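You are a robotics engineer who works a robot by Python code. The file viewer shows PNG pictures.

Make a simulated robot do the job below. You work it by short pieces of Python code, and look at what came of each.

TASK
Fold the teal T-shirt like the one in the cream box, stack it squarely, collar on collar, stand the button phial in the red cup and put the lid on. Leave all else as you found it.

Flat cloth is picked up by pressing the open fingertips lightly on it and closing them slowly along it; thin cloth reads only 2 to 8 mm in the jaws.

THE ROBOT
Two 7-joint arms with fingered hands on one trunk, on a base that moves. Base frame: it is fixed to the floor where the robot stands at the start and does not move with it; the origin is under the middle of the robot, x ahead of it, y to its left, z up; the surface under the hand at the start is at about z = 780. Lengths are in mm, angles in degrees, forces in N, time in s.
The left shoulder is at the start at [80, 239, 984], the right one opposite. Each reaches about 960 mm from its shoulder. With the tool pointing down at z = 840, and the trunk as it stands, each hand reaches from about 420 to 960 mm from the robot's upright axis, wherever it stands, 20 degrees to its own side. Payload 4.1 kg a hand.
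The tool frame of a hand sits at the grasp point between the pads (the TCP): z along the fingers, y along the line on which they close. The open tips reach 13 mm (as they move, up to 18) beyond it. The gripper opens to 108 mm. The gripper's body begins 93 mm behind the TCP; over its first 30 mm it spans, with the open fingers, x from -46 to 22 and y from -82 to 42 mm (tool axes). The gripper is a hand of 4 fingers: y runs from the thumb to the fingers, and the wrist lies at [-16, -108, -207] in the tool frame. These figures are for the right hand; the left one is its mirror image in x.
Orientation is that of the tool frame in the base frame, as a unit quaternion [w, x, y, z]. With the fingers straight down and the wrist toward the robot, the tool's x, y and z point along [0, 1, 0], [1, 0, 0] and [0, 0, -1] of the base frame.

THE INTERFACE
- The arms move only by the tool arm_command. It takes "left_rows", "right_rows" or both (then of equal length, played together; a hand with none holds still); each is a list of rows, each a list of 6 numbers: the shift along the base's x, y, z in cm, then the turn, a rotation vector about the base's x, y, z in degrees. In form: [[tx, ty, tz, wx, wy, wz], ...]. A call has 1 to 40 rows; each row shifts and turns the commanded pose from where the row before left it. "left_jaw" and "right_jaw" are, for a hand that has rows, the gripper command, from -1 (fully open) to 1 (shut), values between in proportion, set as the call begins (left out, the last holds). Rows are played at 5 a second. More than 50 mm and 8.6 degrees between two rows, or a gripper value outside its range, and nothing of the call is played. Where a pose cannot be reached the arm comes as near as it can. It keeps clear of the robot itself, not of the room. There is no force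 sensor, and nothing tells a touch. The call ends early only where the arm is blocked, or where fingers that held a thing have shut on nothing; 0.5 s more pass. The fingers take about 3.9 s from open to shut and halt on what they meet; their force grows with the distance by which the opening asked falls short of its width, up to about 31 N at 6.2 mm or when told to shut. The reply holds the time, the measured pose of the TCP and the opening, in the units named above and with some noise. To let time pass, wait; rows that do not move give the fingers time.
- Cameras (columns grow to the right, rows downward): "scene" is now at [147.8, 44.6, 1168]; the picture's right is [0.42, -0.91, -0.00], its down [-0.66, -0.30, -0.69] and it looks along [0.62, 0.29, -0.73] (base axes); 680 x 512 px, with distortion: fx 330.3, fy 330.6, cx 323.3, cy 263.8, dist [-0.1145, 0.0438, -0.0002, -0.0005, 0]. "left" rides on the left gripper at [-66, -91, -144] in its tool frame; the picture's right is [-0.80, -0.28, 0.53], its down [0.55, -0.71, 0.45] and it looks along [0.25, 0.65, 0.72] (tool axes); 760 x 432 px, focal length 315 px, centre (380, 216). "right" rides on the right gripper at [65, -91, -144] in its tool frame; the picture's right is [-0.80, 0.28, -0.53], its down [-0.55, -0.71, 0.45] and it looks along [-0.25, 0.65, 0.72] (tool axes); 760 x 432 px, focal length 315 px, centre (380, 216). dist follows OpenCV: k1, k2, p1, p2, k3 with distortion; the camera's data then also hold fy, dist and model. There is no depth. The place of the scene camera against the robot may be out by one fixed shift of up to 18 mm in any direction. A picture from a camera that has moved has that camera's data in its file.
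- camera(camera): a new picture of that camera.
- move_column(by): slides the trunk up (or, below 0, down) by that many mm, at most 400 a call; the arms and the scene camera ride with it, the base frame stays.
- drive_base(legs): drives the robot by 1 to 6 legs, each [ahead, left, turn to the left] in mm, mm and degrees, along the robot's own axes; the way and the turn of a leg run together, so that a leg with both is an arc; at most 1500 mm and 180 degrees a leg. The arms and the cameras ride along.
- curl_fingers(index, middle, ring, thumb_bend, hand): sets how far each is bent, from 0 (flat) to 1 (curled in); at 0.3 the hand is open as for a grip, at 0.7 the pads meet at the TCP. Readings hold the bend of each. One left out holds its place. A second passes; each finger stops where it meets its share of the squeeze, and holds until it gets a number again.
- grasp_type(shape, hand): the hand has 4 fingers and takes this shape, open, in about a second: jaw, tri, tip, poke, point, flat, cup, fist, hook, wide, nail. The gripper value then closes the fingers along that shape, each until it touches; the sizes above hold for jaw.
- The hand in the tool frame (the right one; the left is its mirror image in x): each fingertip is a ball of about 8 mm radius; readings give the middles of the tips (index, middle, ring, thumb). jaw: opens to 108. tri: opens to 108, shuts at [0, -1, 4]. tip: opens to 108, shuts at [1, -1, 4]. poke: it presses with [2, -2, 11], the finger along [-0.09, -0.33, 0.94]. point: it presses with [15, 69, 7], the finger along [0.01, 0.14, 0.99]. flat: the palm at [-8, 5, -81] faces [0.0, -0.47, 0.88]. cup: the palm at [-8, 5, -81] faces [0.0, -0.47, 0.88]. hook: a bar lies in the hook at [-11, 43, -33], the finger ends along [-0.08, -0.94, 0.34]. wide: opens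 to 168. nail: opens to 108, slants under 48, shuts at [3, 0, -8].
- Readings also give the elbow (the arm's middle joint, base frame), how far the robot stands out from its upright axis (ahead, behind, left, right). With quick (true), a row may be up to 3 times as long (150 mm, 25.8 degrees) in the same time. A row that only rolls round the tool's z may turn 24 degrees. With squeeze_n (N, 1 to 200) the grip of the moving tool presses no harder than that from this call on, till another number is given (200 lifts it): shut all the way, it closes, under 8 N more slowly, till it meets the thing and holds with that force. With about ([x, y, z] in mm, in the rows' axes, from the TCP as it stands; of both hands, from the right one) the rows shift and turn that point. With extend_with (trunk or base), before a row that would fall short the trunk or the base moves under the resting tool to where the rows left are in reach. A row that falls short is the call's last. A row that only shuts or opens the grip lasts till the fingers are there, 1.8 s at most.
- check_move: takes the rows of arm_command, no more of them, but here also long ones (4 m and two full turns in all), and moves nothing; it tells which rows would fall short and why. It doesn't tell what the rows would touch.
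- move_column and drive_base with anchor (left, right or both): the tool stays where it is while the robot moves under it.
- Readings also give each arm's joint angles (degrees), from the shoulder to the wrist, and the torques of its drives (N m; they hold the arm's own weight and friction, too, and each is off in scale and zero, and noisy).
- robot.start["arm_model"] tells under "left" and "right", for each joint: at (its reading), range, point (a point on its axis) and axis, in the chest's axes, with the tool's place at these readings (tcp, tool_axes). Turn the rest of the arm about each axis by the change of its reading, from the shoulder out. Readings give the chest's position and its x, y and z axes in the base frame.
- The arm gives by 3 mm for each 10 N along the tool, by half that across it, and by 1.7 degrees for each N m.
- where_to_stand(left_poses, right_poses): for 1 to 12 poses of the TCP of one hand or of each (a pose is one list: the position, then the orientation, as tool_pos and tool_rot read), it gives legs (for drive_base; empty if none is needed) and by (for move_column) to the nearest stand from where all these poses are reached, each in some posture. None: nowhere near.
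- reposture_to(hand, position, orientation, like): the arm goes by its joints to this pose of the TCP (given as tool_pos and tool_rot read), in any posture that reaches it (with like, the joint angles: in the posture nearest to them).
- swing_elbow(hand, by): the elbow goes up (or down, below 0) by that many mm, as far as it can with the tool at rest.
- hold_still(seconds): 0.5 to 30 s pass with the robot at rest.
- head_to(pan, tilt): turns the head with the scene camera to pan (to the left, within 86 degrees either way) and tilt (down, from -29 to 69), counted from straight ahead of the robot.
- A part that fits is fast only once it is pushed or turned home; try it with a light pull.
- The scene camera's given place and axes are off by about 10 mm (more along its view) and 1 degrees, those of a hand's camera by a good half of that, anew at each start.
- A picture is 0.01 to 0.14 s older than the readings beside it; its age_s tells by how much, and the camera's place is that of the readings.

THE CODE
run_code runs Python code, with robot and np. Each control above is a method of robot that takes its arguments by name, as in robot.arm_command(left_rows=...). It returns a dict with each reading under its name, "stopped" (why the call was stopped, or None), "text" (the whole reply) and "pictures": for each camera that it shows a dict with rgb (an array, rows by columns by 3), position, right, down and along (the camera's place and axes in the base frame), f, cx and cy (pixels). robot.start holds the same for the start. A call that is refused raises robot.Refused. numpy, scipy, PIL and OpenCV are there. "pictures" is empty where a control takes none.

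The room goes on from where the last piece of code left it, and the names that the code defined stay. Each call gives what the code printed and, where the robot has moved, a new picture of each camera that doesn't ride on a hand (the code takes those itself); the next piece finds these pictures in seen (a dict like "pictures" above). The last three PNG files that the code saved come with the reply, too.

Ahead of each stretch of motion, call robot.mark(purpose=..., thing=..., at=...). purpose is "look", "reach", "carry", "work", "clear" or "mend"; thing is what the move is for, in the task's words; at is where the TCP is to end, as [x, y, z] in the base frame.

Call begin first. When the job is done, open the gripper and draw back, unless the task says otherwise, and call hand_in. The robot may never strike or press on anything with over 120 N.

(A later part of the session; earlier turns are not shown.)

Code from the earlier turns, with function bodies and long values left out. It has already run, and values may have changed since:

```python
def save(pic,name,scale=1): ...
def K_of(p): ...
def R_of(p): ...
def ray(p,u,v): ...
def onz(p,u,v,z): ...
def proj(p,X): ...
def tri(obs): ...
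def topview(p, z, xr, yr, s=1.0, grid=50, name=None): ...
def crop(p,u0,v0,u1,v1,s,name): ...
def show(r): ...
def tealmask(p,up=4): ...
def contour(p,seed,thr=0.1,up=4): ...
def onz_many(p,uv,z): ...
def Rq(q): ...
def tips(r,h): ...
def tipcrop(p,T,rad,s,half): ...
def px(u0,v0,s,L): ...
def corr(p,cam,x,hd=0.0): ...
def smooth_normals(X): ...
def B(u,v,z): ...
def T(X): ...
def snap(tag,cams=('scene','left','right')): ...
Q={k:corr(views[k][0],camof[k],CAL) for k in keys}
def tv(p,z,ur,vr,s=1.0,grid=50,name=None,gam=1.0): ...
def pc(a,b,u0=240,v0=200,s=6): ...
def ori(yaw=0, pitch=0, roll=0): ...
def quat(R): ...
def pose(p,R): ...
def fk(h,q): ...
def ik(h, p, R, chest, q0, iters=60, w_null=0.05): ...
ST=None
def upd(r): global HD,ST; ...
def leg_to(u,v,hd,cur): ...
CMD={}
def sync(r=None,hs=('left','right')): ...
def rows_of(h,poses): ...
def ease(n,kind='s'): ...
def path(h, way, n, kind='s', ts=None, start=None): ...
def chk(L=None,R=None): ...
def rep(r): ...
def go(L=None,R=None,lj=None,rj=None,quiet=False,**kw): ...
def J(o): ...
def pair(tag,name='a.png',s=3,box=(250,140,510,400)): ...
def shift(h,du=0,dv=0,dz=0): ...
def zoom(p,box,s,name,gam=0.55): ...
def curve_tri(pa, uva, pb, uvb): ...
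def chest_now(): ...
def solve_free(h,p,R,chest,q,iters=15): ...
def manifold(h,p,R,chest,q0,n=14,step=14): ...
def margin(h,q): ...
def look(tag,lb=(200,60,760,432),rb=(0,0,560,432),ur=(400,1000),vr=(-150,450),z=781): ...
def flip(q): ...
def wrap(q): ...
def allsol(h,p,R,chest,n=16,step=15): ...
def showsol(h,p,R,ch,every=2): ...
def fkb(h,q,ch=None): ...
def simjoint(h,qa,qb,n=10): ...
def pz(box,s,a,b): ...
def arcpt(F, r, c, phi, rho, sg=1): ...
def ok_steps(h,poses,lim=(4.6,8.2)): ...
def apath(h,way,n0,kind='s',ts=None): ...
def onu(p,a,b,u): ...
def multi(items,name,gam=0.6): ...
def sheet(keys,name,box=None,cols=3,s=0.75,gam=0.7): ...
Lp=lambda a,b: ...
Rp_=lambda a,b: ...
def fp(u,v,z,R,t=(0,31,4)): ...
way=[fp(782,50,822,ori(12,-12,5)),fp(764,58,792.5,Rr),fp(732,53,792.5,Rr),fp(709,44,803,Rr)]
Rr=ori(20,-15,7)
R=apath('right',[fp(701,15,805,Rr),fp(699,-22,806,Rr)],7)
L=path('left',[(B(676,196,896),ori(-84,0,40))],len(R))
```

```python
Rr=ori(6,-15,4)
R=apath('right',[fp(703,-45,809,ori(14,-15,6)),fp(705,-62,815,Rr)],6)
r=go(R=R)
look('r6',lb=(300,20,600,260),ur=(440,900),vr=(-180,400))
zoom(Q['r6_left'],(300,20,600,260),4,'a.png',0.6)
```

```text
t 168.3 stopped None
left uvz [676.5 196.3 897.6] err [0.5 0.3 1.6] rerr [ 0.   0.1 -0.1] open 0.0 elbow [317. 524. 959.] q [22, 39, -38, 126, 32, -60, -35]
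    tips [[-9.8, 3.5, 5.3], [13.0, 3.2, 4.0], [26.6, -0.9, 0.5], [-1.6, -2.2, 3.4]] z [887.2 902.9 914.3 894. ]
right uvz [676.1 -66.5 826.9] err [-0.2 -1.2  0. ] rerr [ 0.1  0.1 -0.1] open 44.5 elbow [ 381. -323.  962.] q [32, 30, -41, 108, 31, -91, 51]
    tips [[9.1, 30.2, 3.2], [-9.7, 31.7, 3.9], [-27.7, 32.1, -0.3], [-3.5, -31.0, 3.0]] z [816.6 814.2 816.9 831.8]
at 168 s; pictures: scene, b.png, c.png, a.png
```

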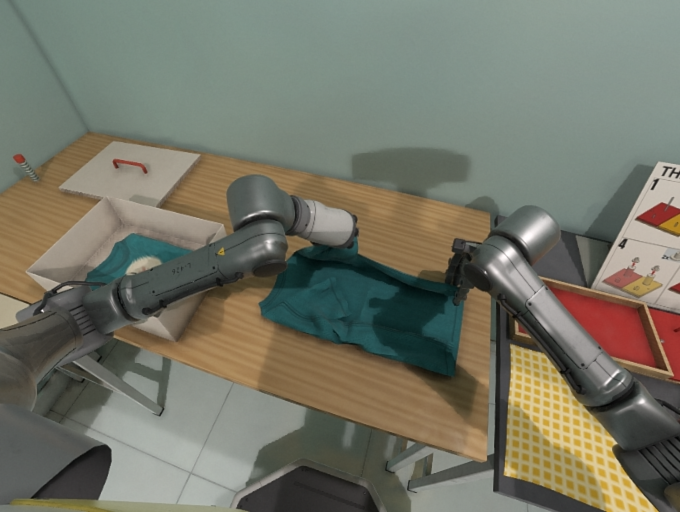

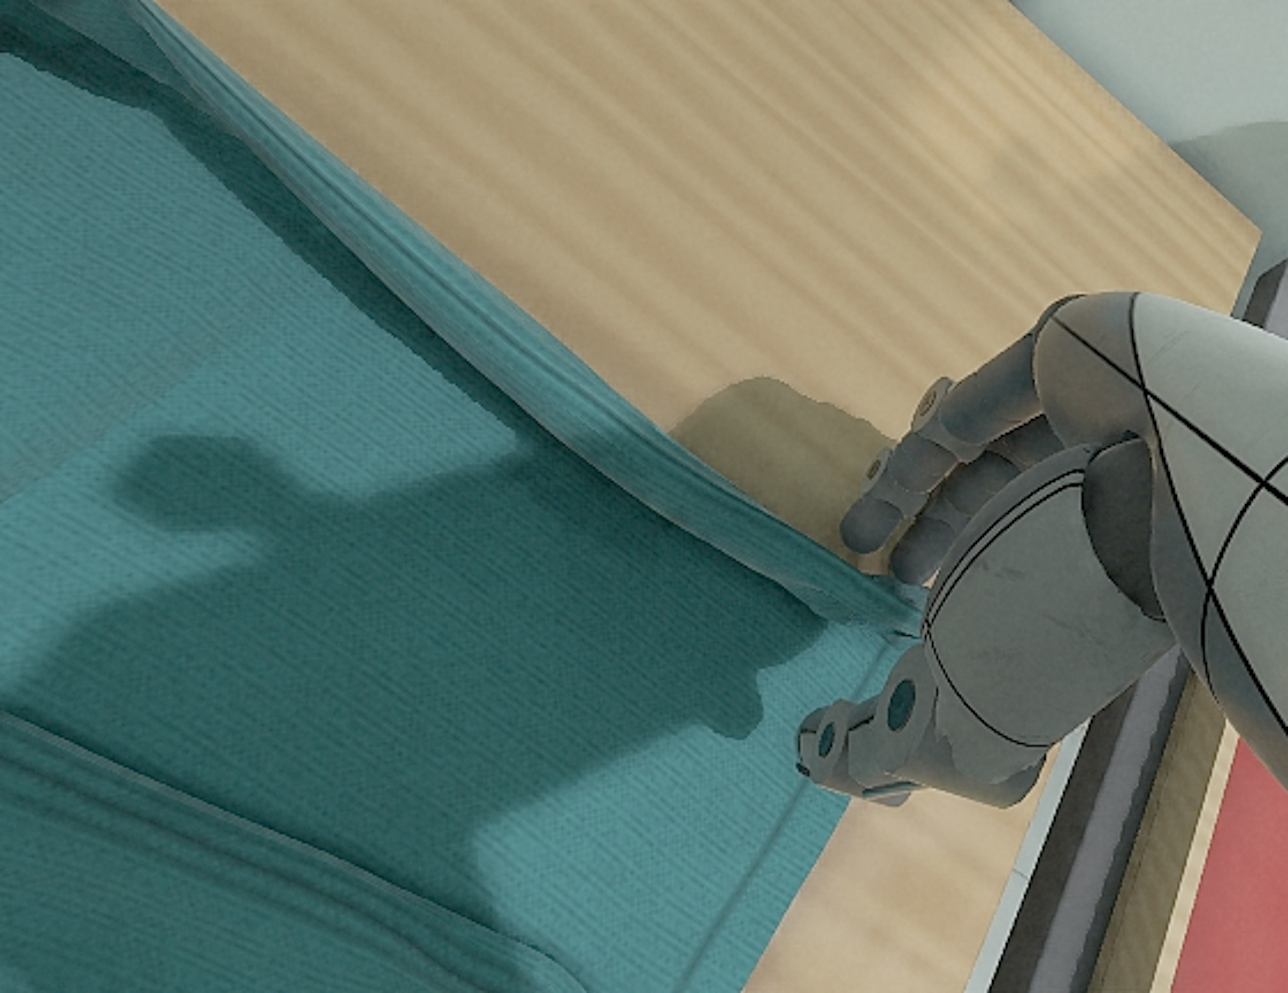

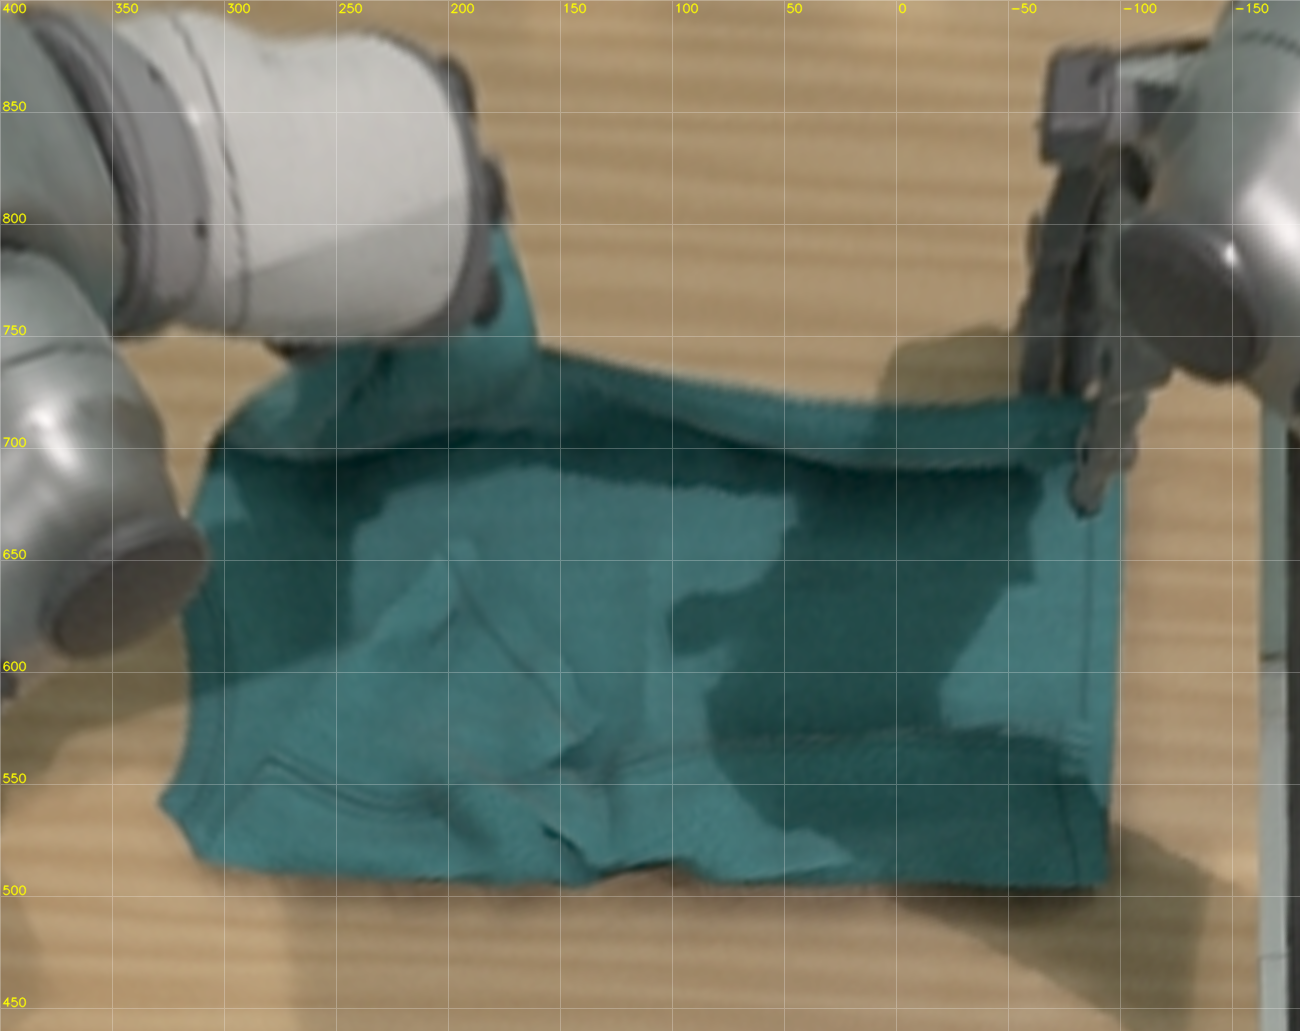

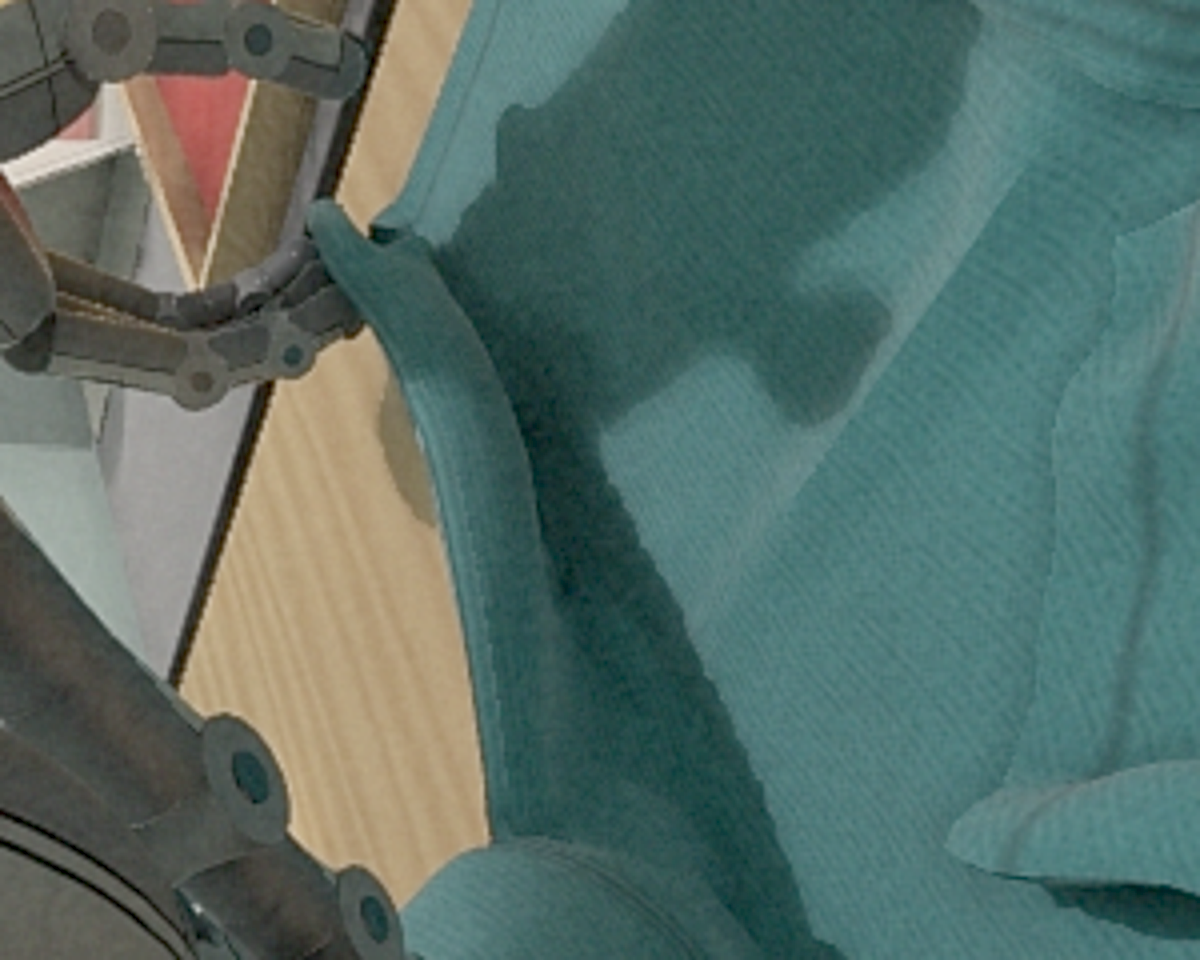

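```python
pl,pr,ps=Q['r6_left'],Q['r6_right'],Q['r6_scene']
Lp=lambda a,b:(pl,300+a/4,20+b/4)
def cross(ptsL,polyR,pr):
    e=np.array(polyR)/2.3
    dense=np.vstack([np.linspace(e[i],e[i+1],60) for i in range(len(e)-1)])
    for o in ptsL:
        best=None
        for d in dense:
            X,res=tri([o,(pr,d[0],d[1])])
            if best is None or res.sum()<best[1]: best=(X,res.sum())
        print(np.round(o[1:]),T(best[0]),round(best[1],1))
print('edge'); cross([Lp(*x) for x in [(490,830),(470,650),(440,490),(400,380),(360,305),(330,262)]],[(150,0),(330,160),(520,320),(670,438),(780,520),(860,572),(920,590)],pr)
print('bulge'); cross([Lp(*x) for x in [(540,540),(520,420),(480,335),(430,265)]],[(250,160),(400,325),(560,455),(680,530),(800,600)],pr)
print([T(x) for x in tips(ST,'right')])
zoom(ps,(380,240,480,330),10,'a.png',0.7)
zoom(pr,(300,180,460,340),6,'b.png',0.6)
```

```text
edge
[422. 228.] [694.2 143.4 841.5] 3.0
[418. 182.] [691.  100.2 832.5] 0.2
[410. 142.] [691.5  45.2 819.9] 0.0
[400. 115.] [690.9   0.5 816.1] 0.0
[390.  96.] [689.5 -32.3 818.2] 0.0
[382.  86.] [689.2 -52.8 821.4] 0.0
bulge
[435. 155.] [676.1  80.9 814.6] 0.0
[430. 125.] [674.4  38.7 803.3] 0.2
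[420. 104.] [676.4  -1.6 798. ] 0.0
[408.  86.] [679.7 -41.7 797.3] 0.0
[array([703.4, -54.2, 816.6]), array([706.3, -72.7, 814.2]), array([709.3, -90.8, 816.9]), array([645.8, -72.9, 831.8])]
at 168 s; pictures: a.png, b.png
```

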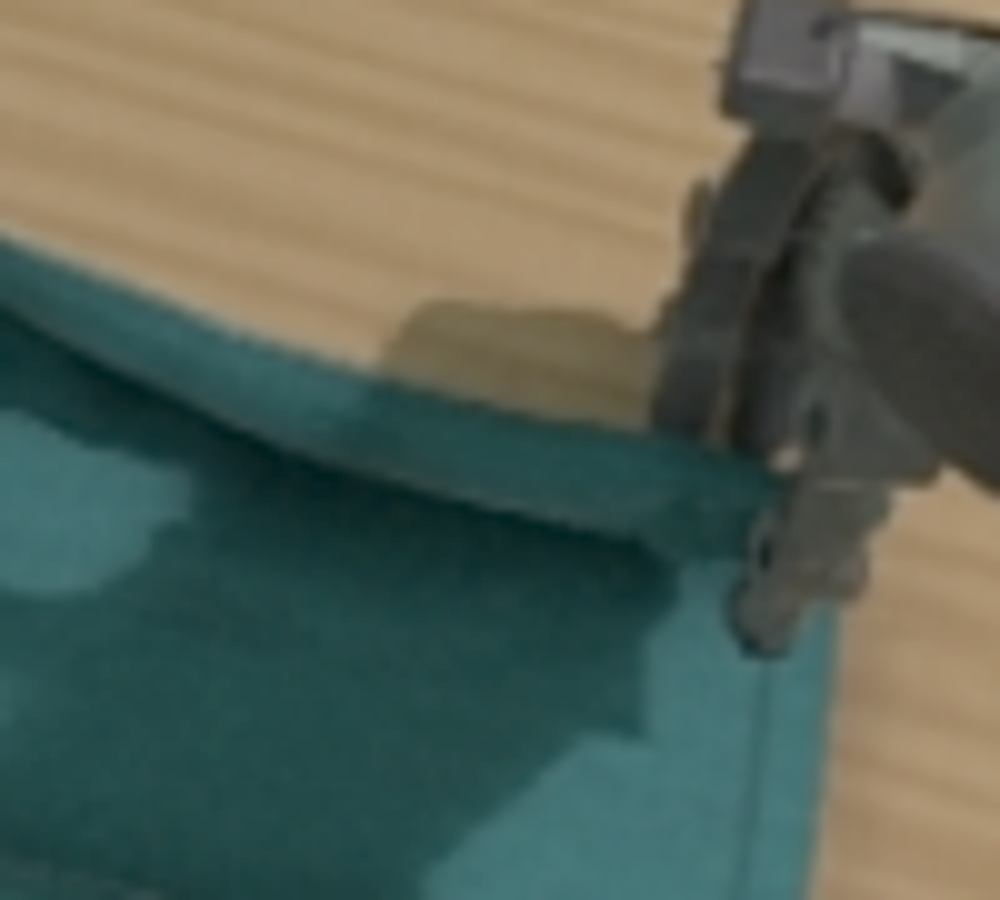

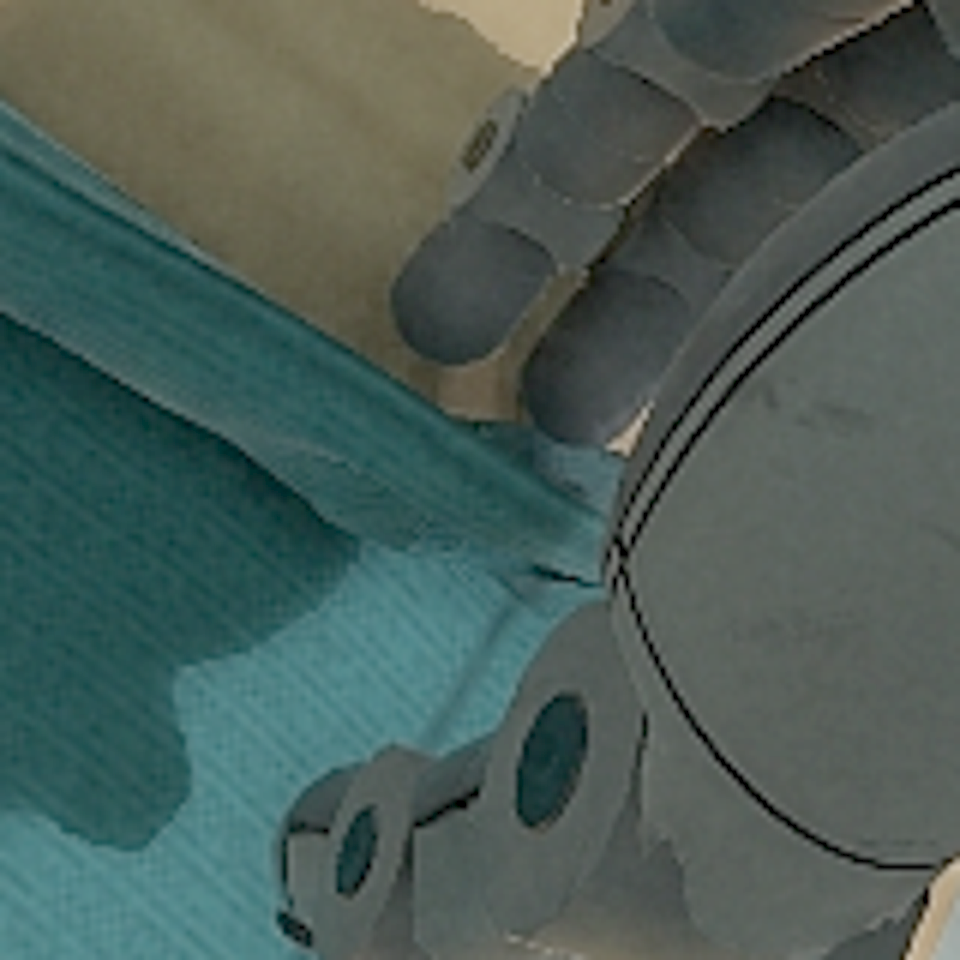

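```python
Rr=ori(3,-10,2)
tgt=fp(687,-68,809,Rr,(0,0,4))
R=path('right',[tgt],6,'out')+[tgt]*3
robot.mark(purpose='reach',thing='teal T-shirt (far hem corner)',at=tgt[0].round().tolist())
r=go(R=R,rj=1,squeeze_n=15)
look('r7',lb=(300,20,600,260),ur=(440,900),vr=(-180,400))
zoom(Q['r7_left'],(300,20,600,260),4,'a.png',0.6)
```

```text
t 170.6 stopped None
left uvz [676.5 196.3 897.6] err [0.5 0.3 1.6] rerr [ 0.   0.1 -0.1] open 0.0 elbow [317. 524. 959.] q [22, 39, -38, 126, 32, -60, -35]
    tips [[-9.8, 3.5, 5.3], [13.0, 3.2, 4.0], [26.6, -0.9, 0.5], [-1.6, -2.2, 3.4]] z [887.2 902.9 914.3 894. ]
right uvz [688.  -69.3 812.5] err [ 0.3 -1.2 -0.4] rerr [0.2 0.2 0.1] open 0.0 elbow [ 373. -321.  953.] q [31, 30, -43, 107, 24, -87, 53]
    tips [[9.0, 4.1, 4.9], [-9.9, 3.5, 4.1], [-27.1, 0.3, 0.6], [1.4, -7.7, 4.4]] z [807.3 807.5 810.8 809.6]
at 171 s; pictures: scene, b.png, c.png, a.png
```

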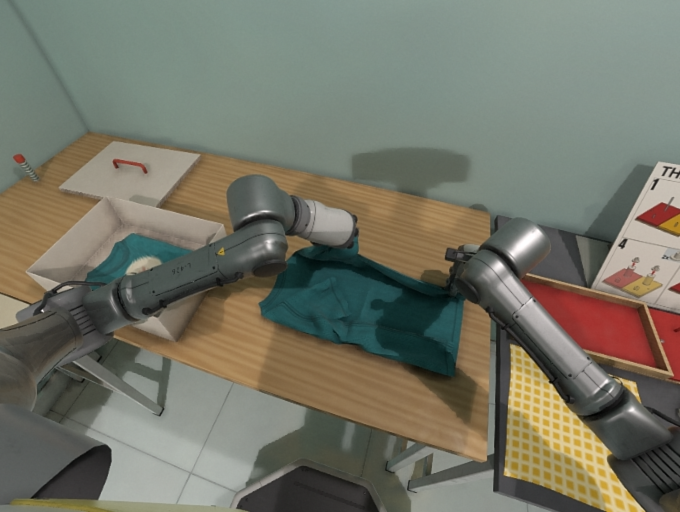

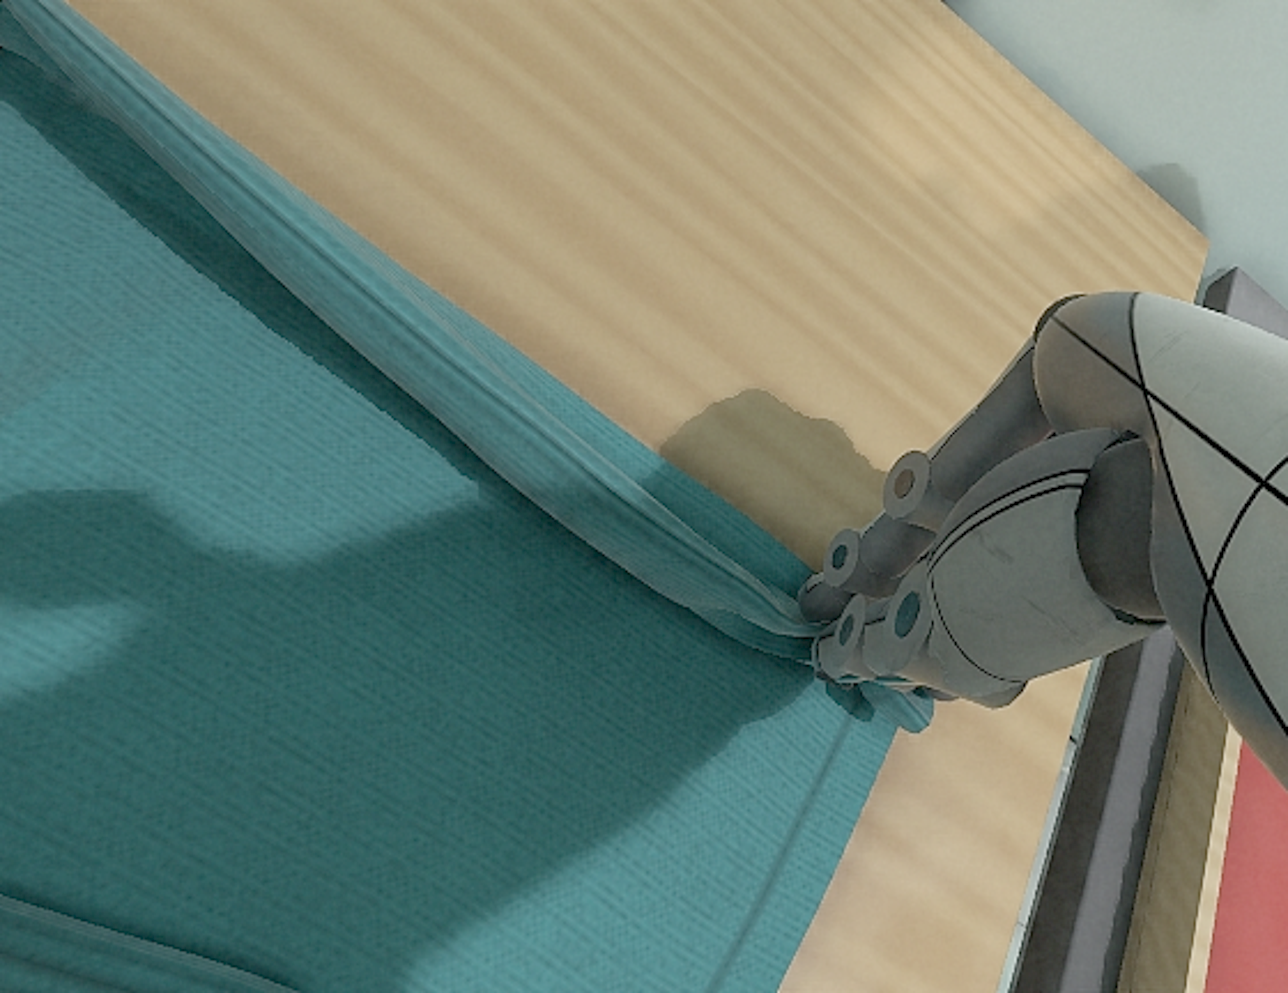

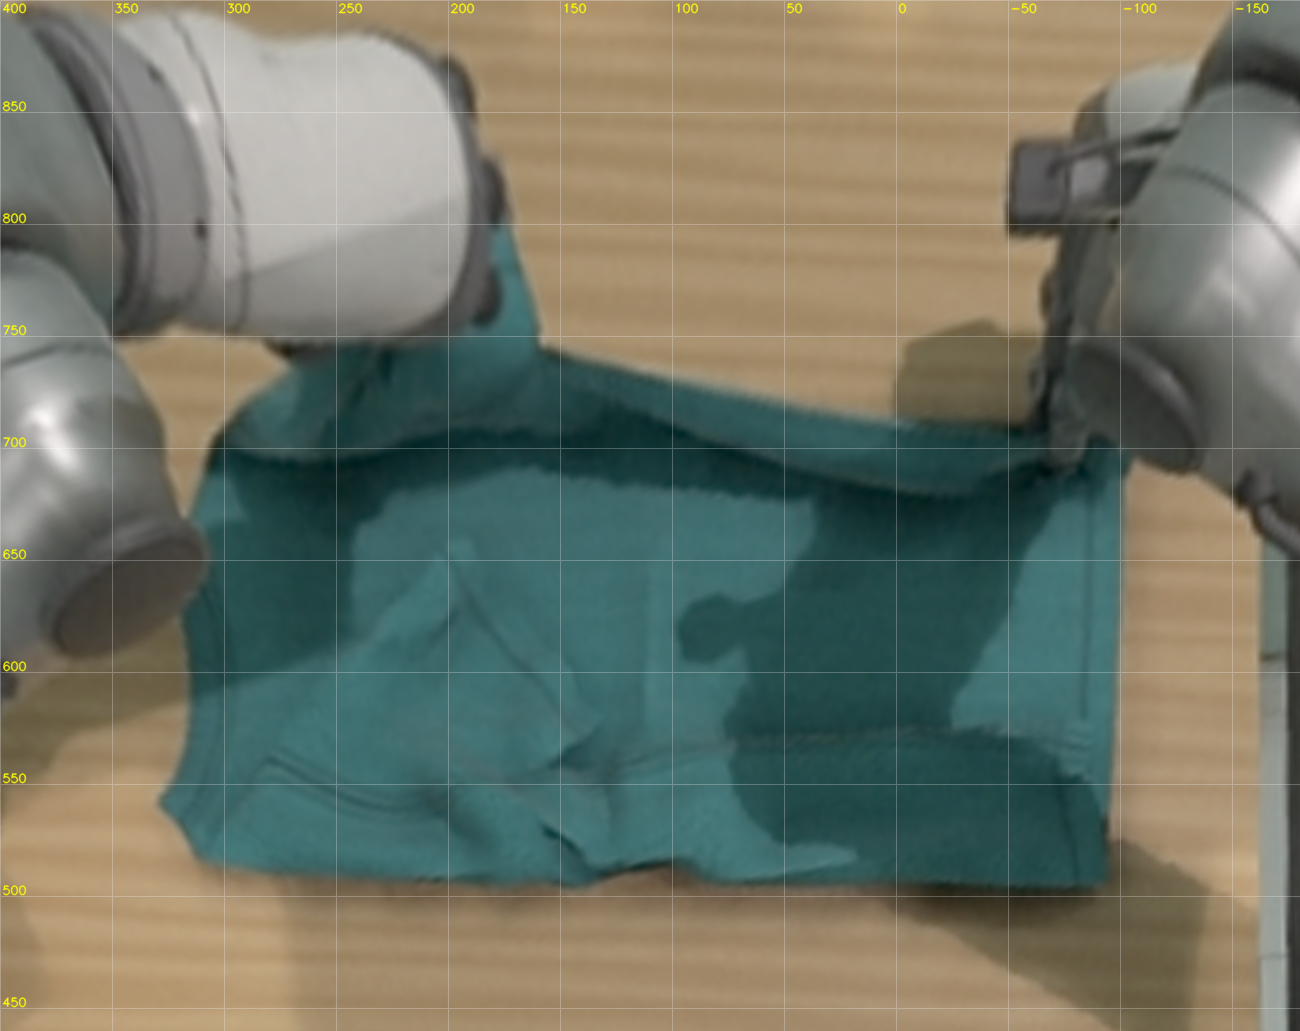

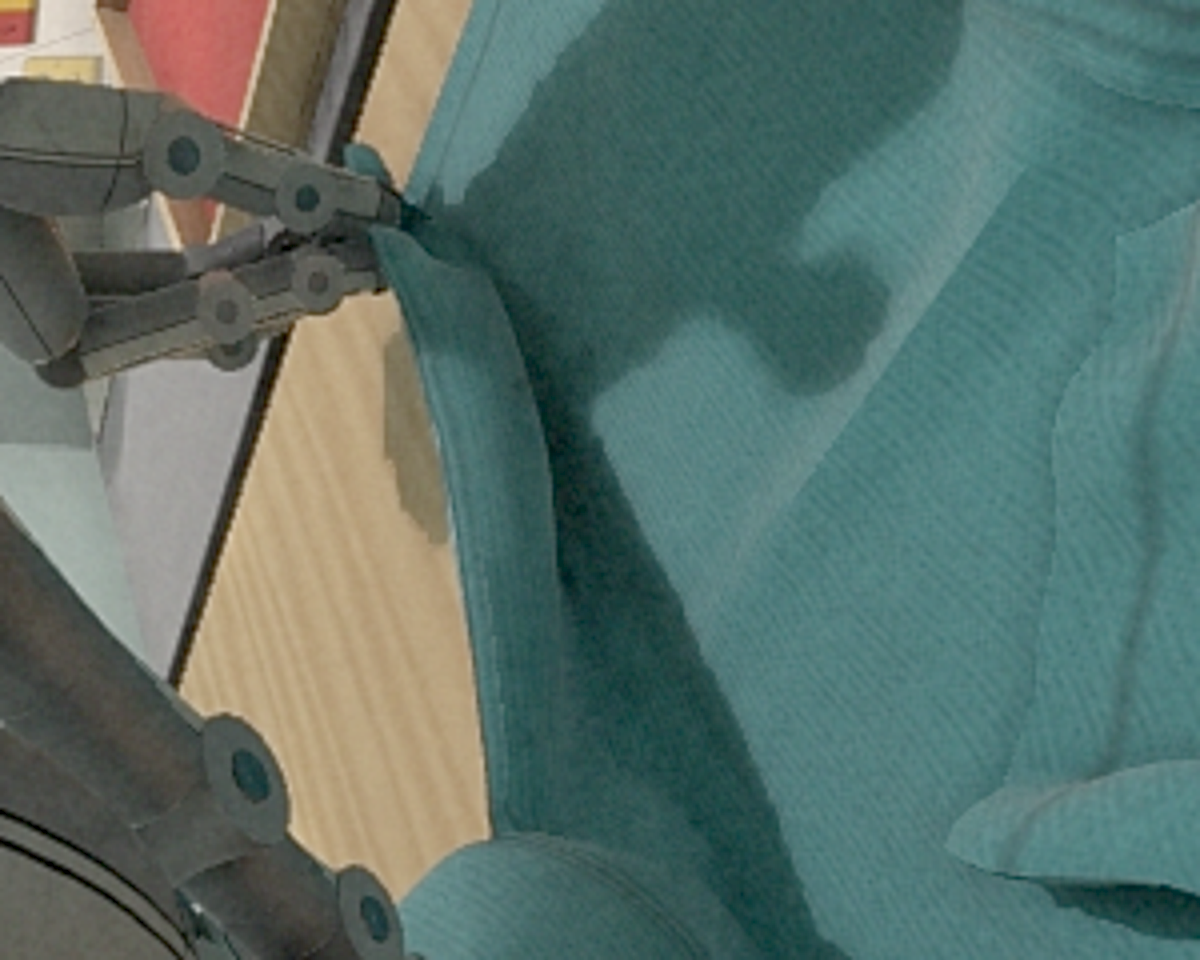

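```python
R=apath('right',[fp(672,-68,823,ori(2,2,0),(0,0,4)),fp(651,-68,819,ori(0,20,0),(0,0,4)),fp(636,-68,803,ori(0,35,0),(0,0,4))],11)
L=path('left',[(B(650,196,878),ori(-79,0,45)),(B(630,196,850),ori(-74,0,48)),(B(620,196,824),ori(-70,0,50))],len(R))
c=chk(L,R)
if 'every row' in c['text']:
    robot.mark(purpose='work',thing='teal T-shirt (far side fold)',at=R[-1][0].round().tolist())
    r=go(L=L,R=R)
    look('r8',ur=(440,900),vr=(-180,400))
```

```text
left_rows 11 max step 1.3 2.18
right_rows 11 max step 0.72 5.75
every row is in reach
left fingertips at the last pose, as now bent (base frame): [[587.0, 275.0, 813.0], [599.0, 282.0, 832.0], [603.0, 288.0, 845.0], [587.0, 283.0, 821.0]]
right fingertips at the last pose, as now bent (base frame): [[641.0, 31.0, 804.0], [644.0, 9.0, 804.0], [641.0, -8.0, 806.0], [634.0, 19.0, 798.0]]
t 174.1 stopped None
left uvz [620.8 196.3 824.7] err [0.8 0.3 0.7] rerr [-0.   0.  -0.2] open 0.0 elbow [192. 454. 879.] q [3, 26, -42, 123, -7, -53, -30]
    tips [[-9.8, 3.5, 5.3], [13.0, 3.2, 4.0], [26.6, -0.9, 0.5], [-1.6, -2.2, 3.4]] z [813.8 832.1 844.7 821.3]
right uvz [633.7 -69.2 806.3] err [-0.  -1.2  0. ] rerr [ 0.1  0.2 -0. ] open 0.0 elbow [ 208. -338.  891.] q [6, 30, -52, 109, -47, -57, 80]
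    tips [[11.3, 2.2, 3.8], [-9.8, 2.5, 5.6], [-27.1, 0.3, 0.6], [1.3, -7.5, 4.7]] z [804.5 803.1 805.9 798.2]
at 174 s; pictures: scene, a.png, b.png, c.png
```

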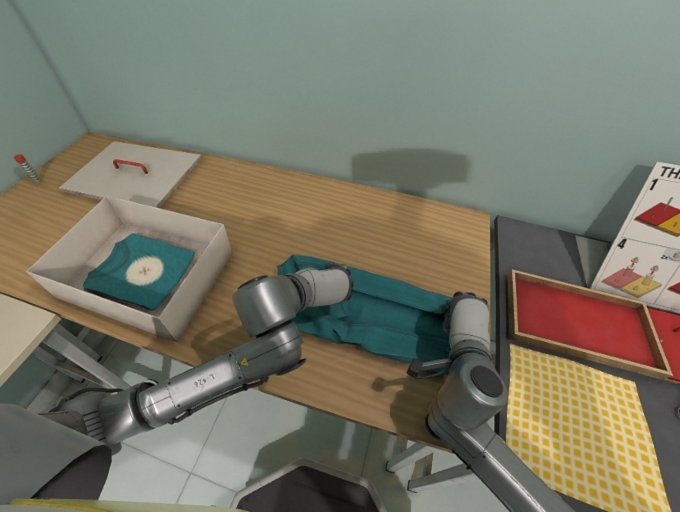

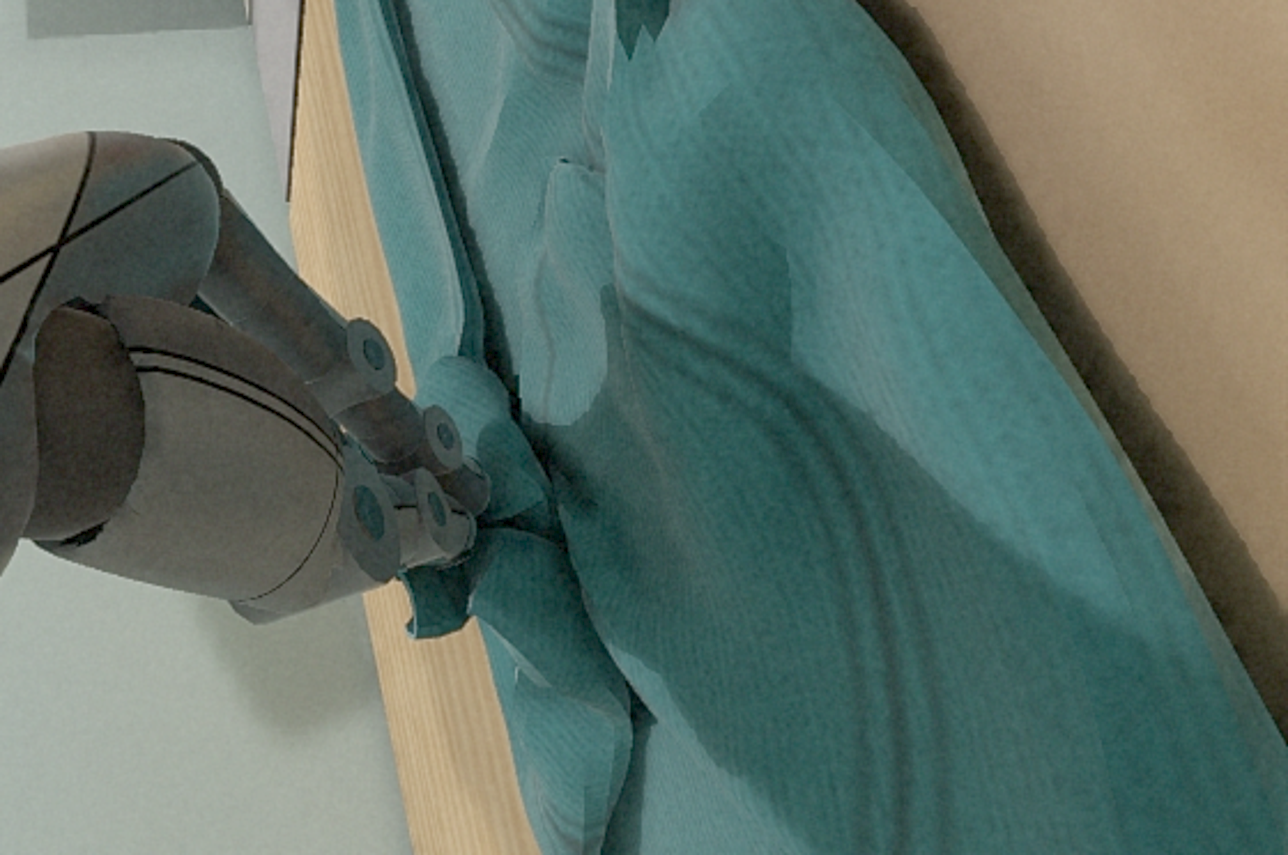

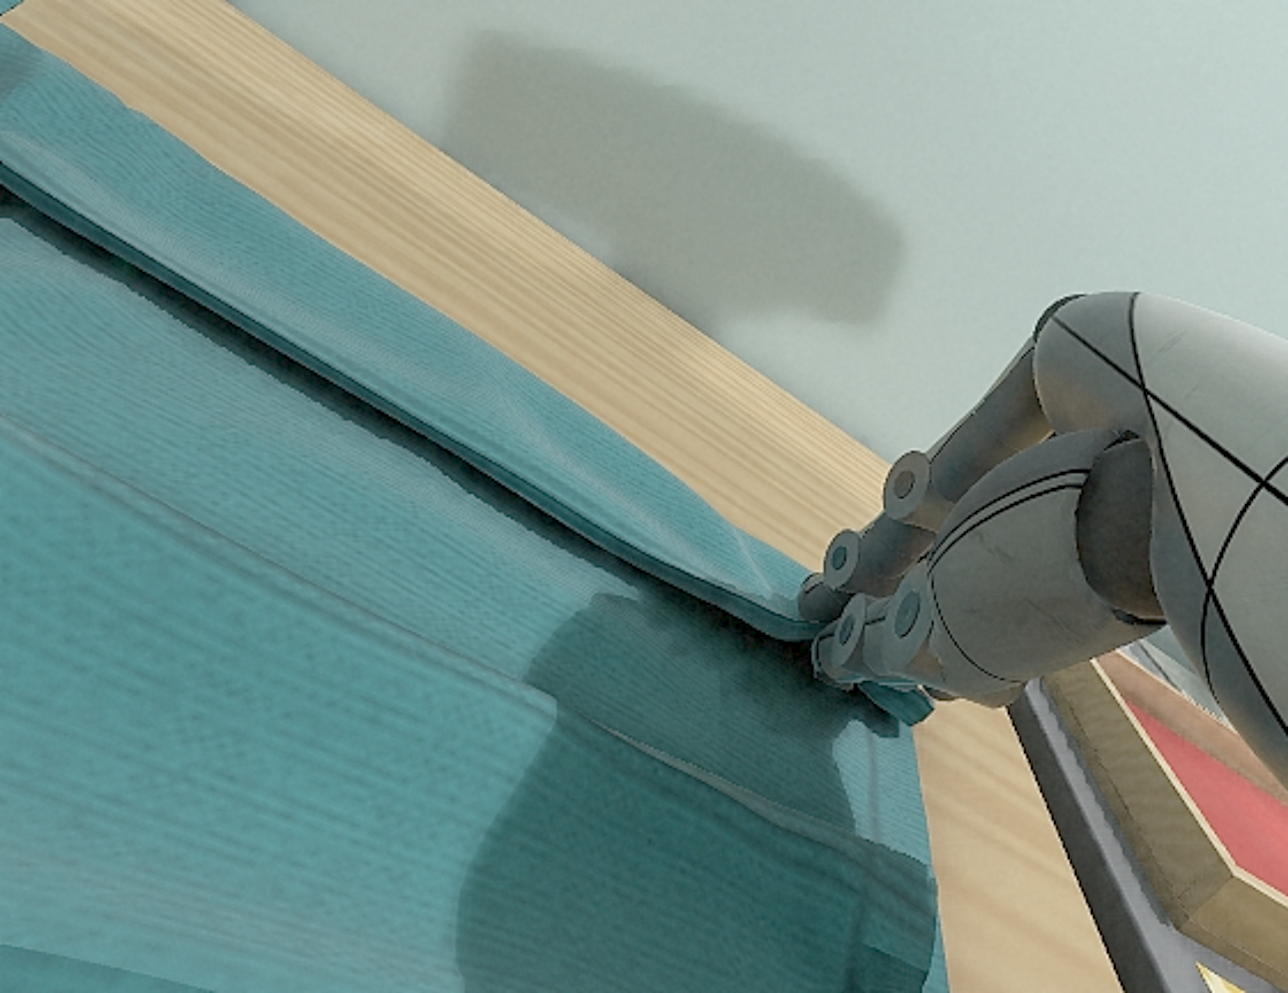

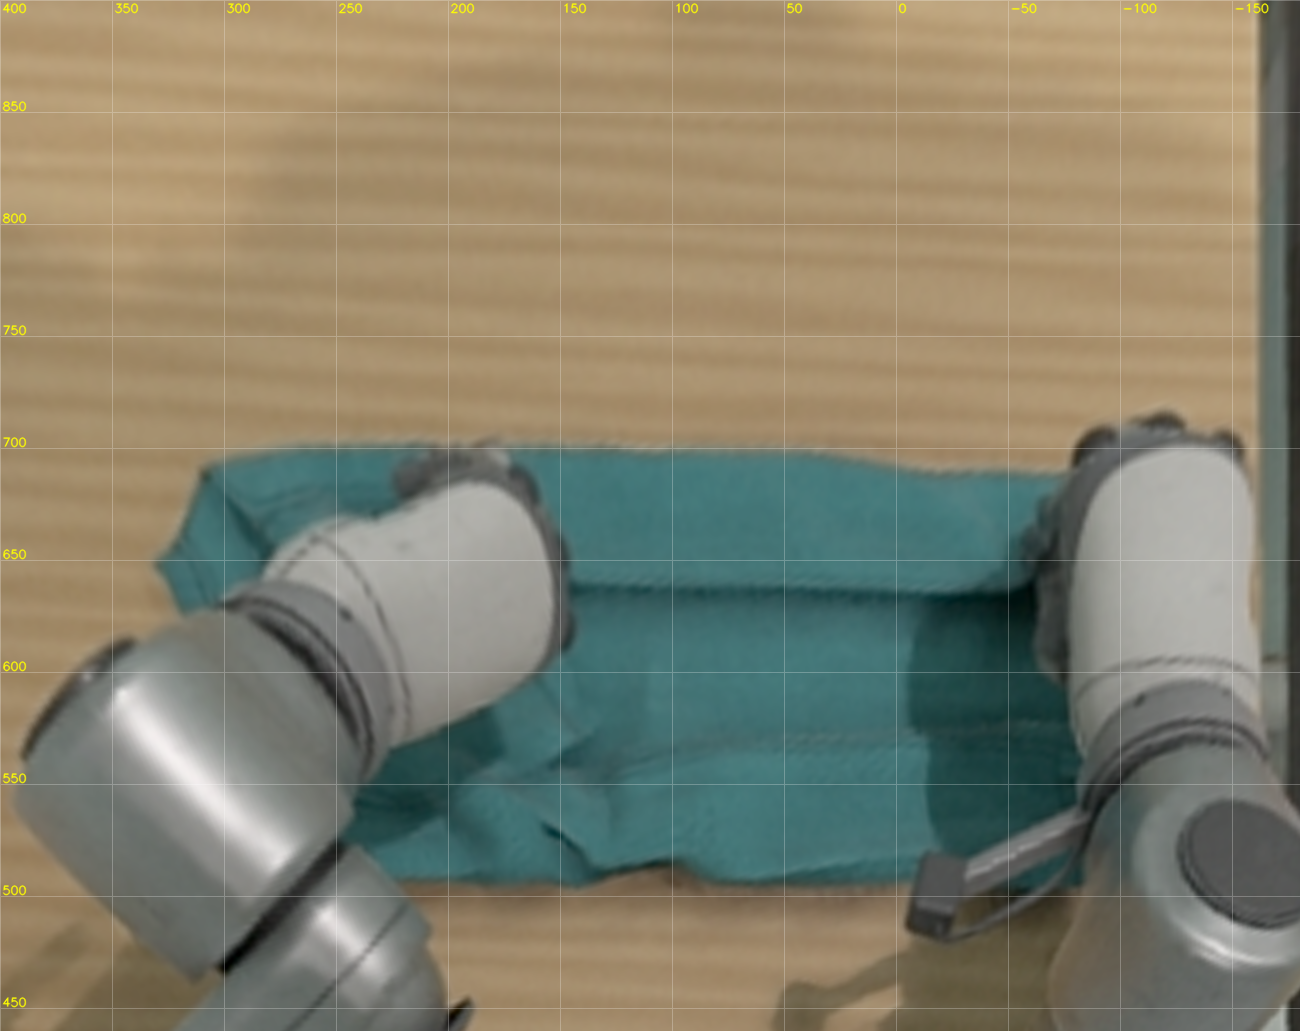

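```python
p0,Rr=CMD['right']
R=[(p0+B(-2,0,0),Rr),(p0+B(-3,0,0),Rr),(p0+B(-3,0,1),Rr),(p0+B(-4,0,3),Rr),(p0+B(-9,0,6),Rr),(p0+B(-17,0,11),Rr),(p0+B(-22,2,22),ori(0,32,0)),(p0+B(-20,8,38),ori(0,27,0))]
L=path('left',[(B(606,196,824),ori(-70,0,50))],len(R),'out')
robot.mark(purpose='clear',thing='teal T-shirt (far hem corner)',at=R[-1][0].round().tolist())
r=go(L=L,R=R,rj=J(24))
look('r9',ur=(440,900),vr=(-180,400))
```

```text
t 176.2 stopped None
left uvz [607.3 196.  825.4] err [ 1.3 -0.   1.4] rerr [-0.   0.  -0.2] open 0.0 elbow [180. 455. 878.] q [1, 26, -43, 124, -9, -54, -30]
    tips [[-9.8, 3.5, 5.3], [13.0, 3.2, 4.0], [26.6, -0.9, 0.5], [-1.6, -2.2, 3.4]] z [814.5 832.8 845.4 822. ]
right uvz [614.1 -61.2 843.8] err [ 0.4 -1.2 -0.5] rerr [ 0.1 -0.1  0.1] open 23.0 elbow [ 227. -337.  894.] q [9, 30, -52, 121, -32, -70, 67]
    tips [[9.2, 20.7, 3.6], [-9.3, 19.8, 3.4], [-26.6, 20.3, 0.6], [-0.7, -20.5, 3.0]] z [850.  849.8 852.5 831.8]
at 176 s; pictures: scene, a.png, b.png, c.png
```

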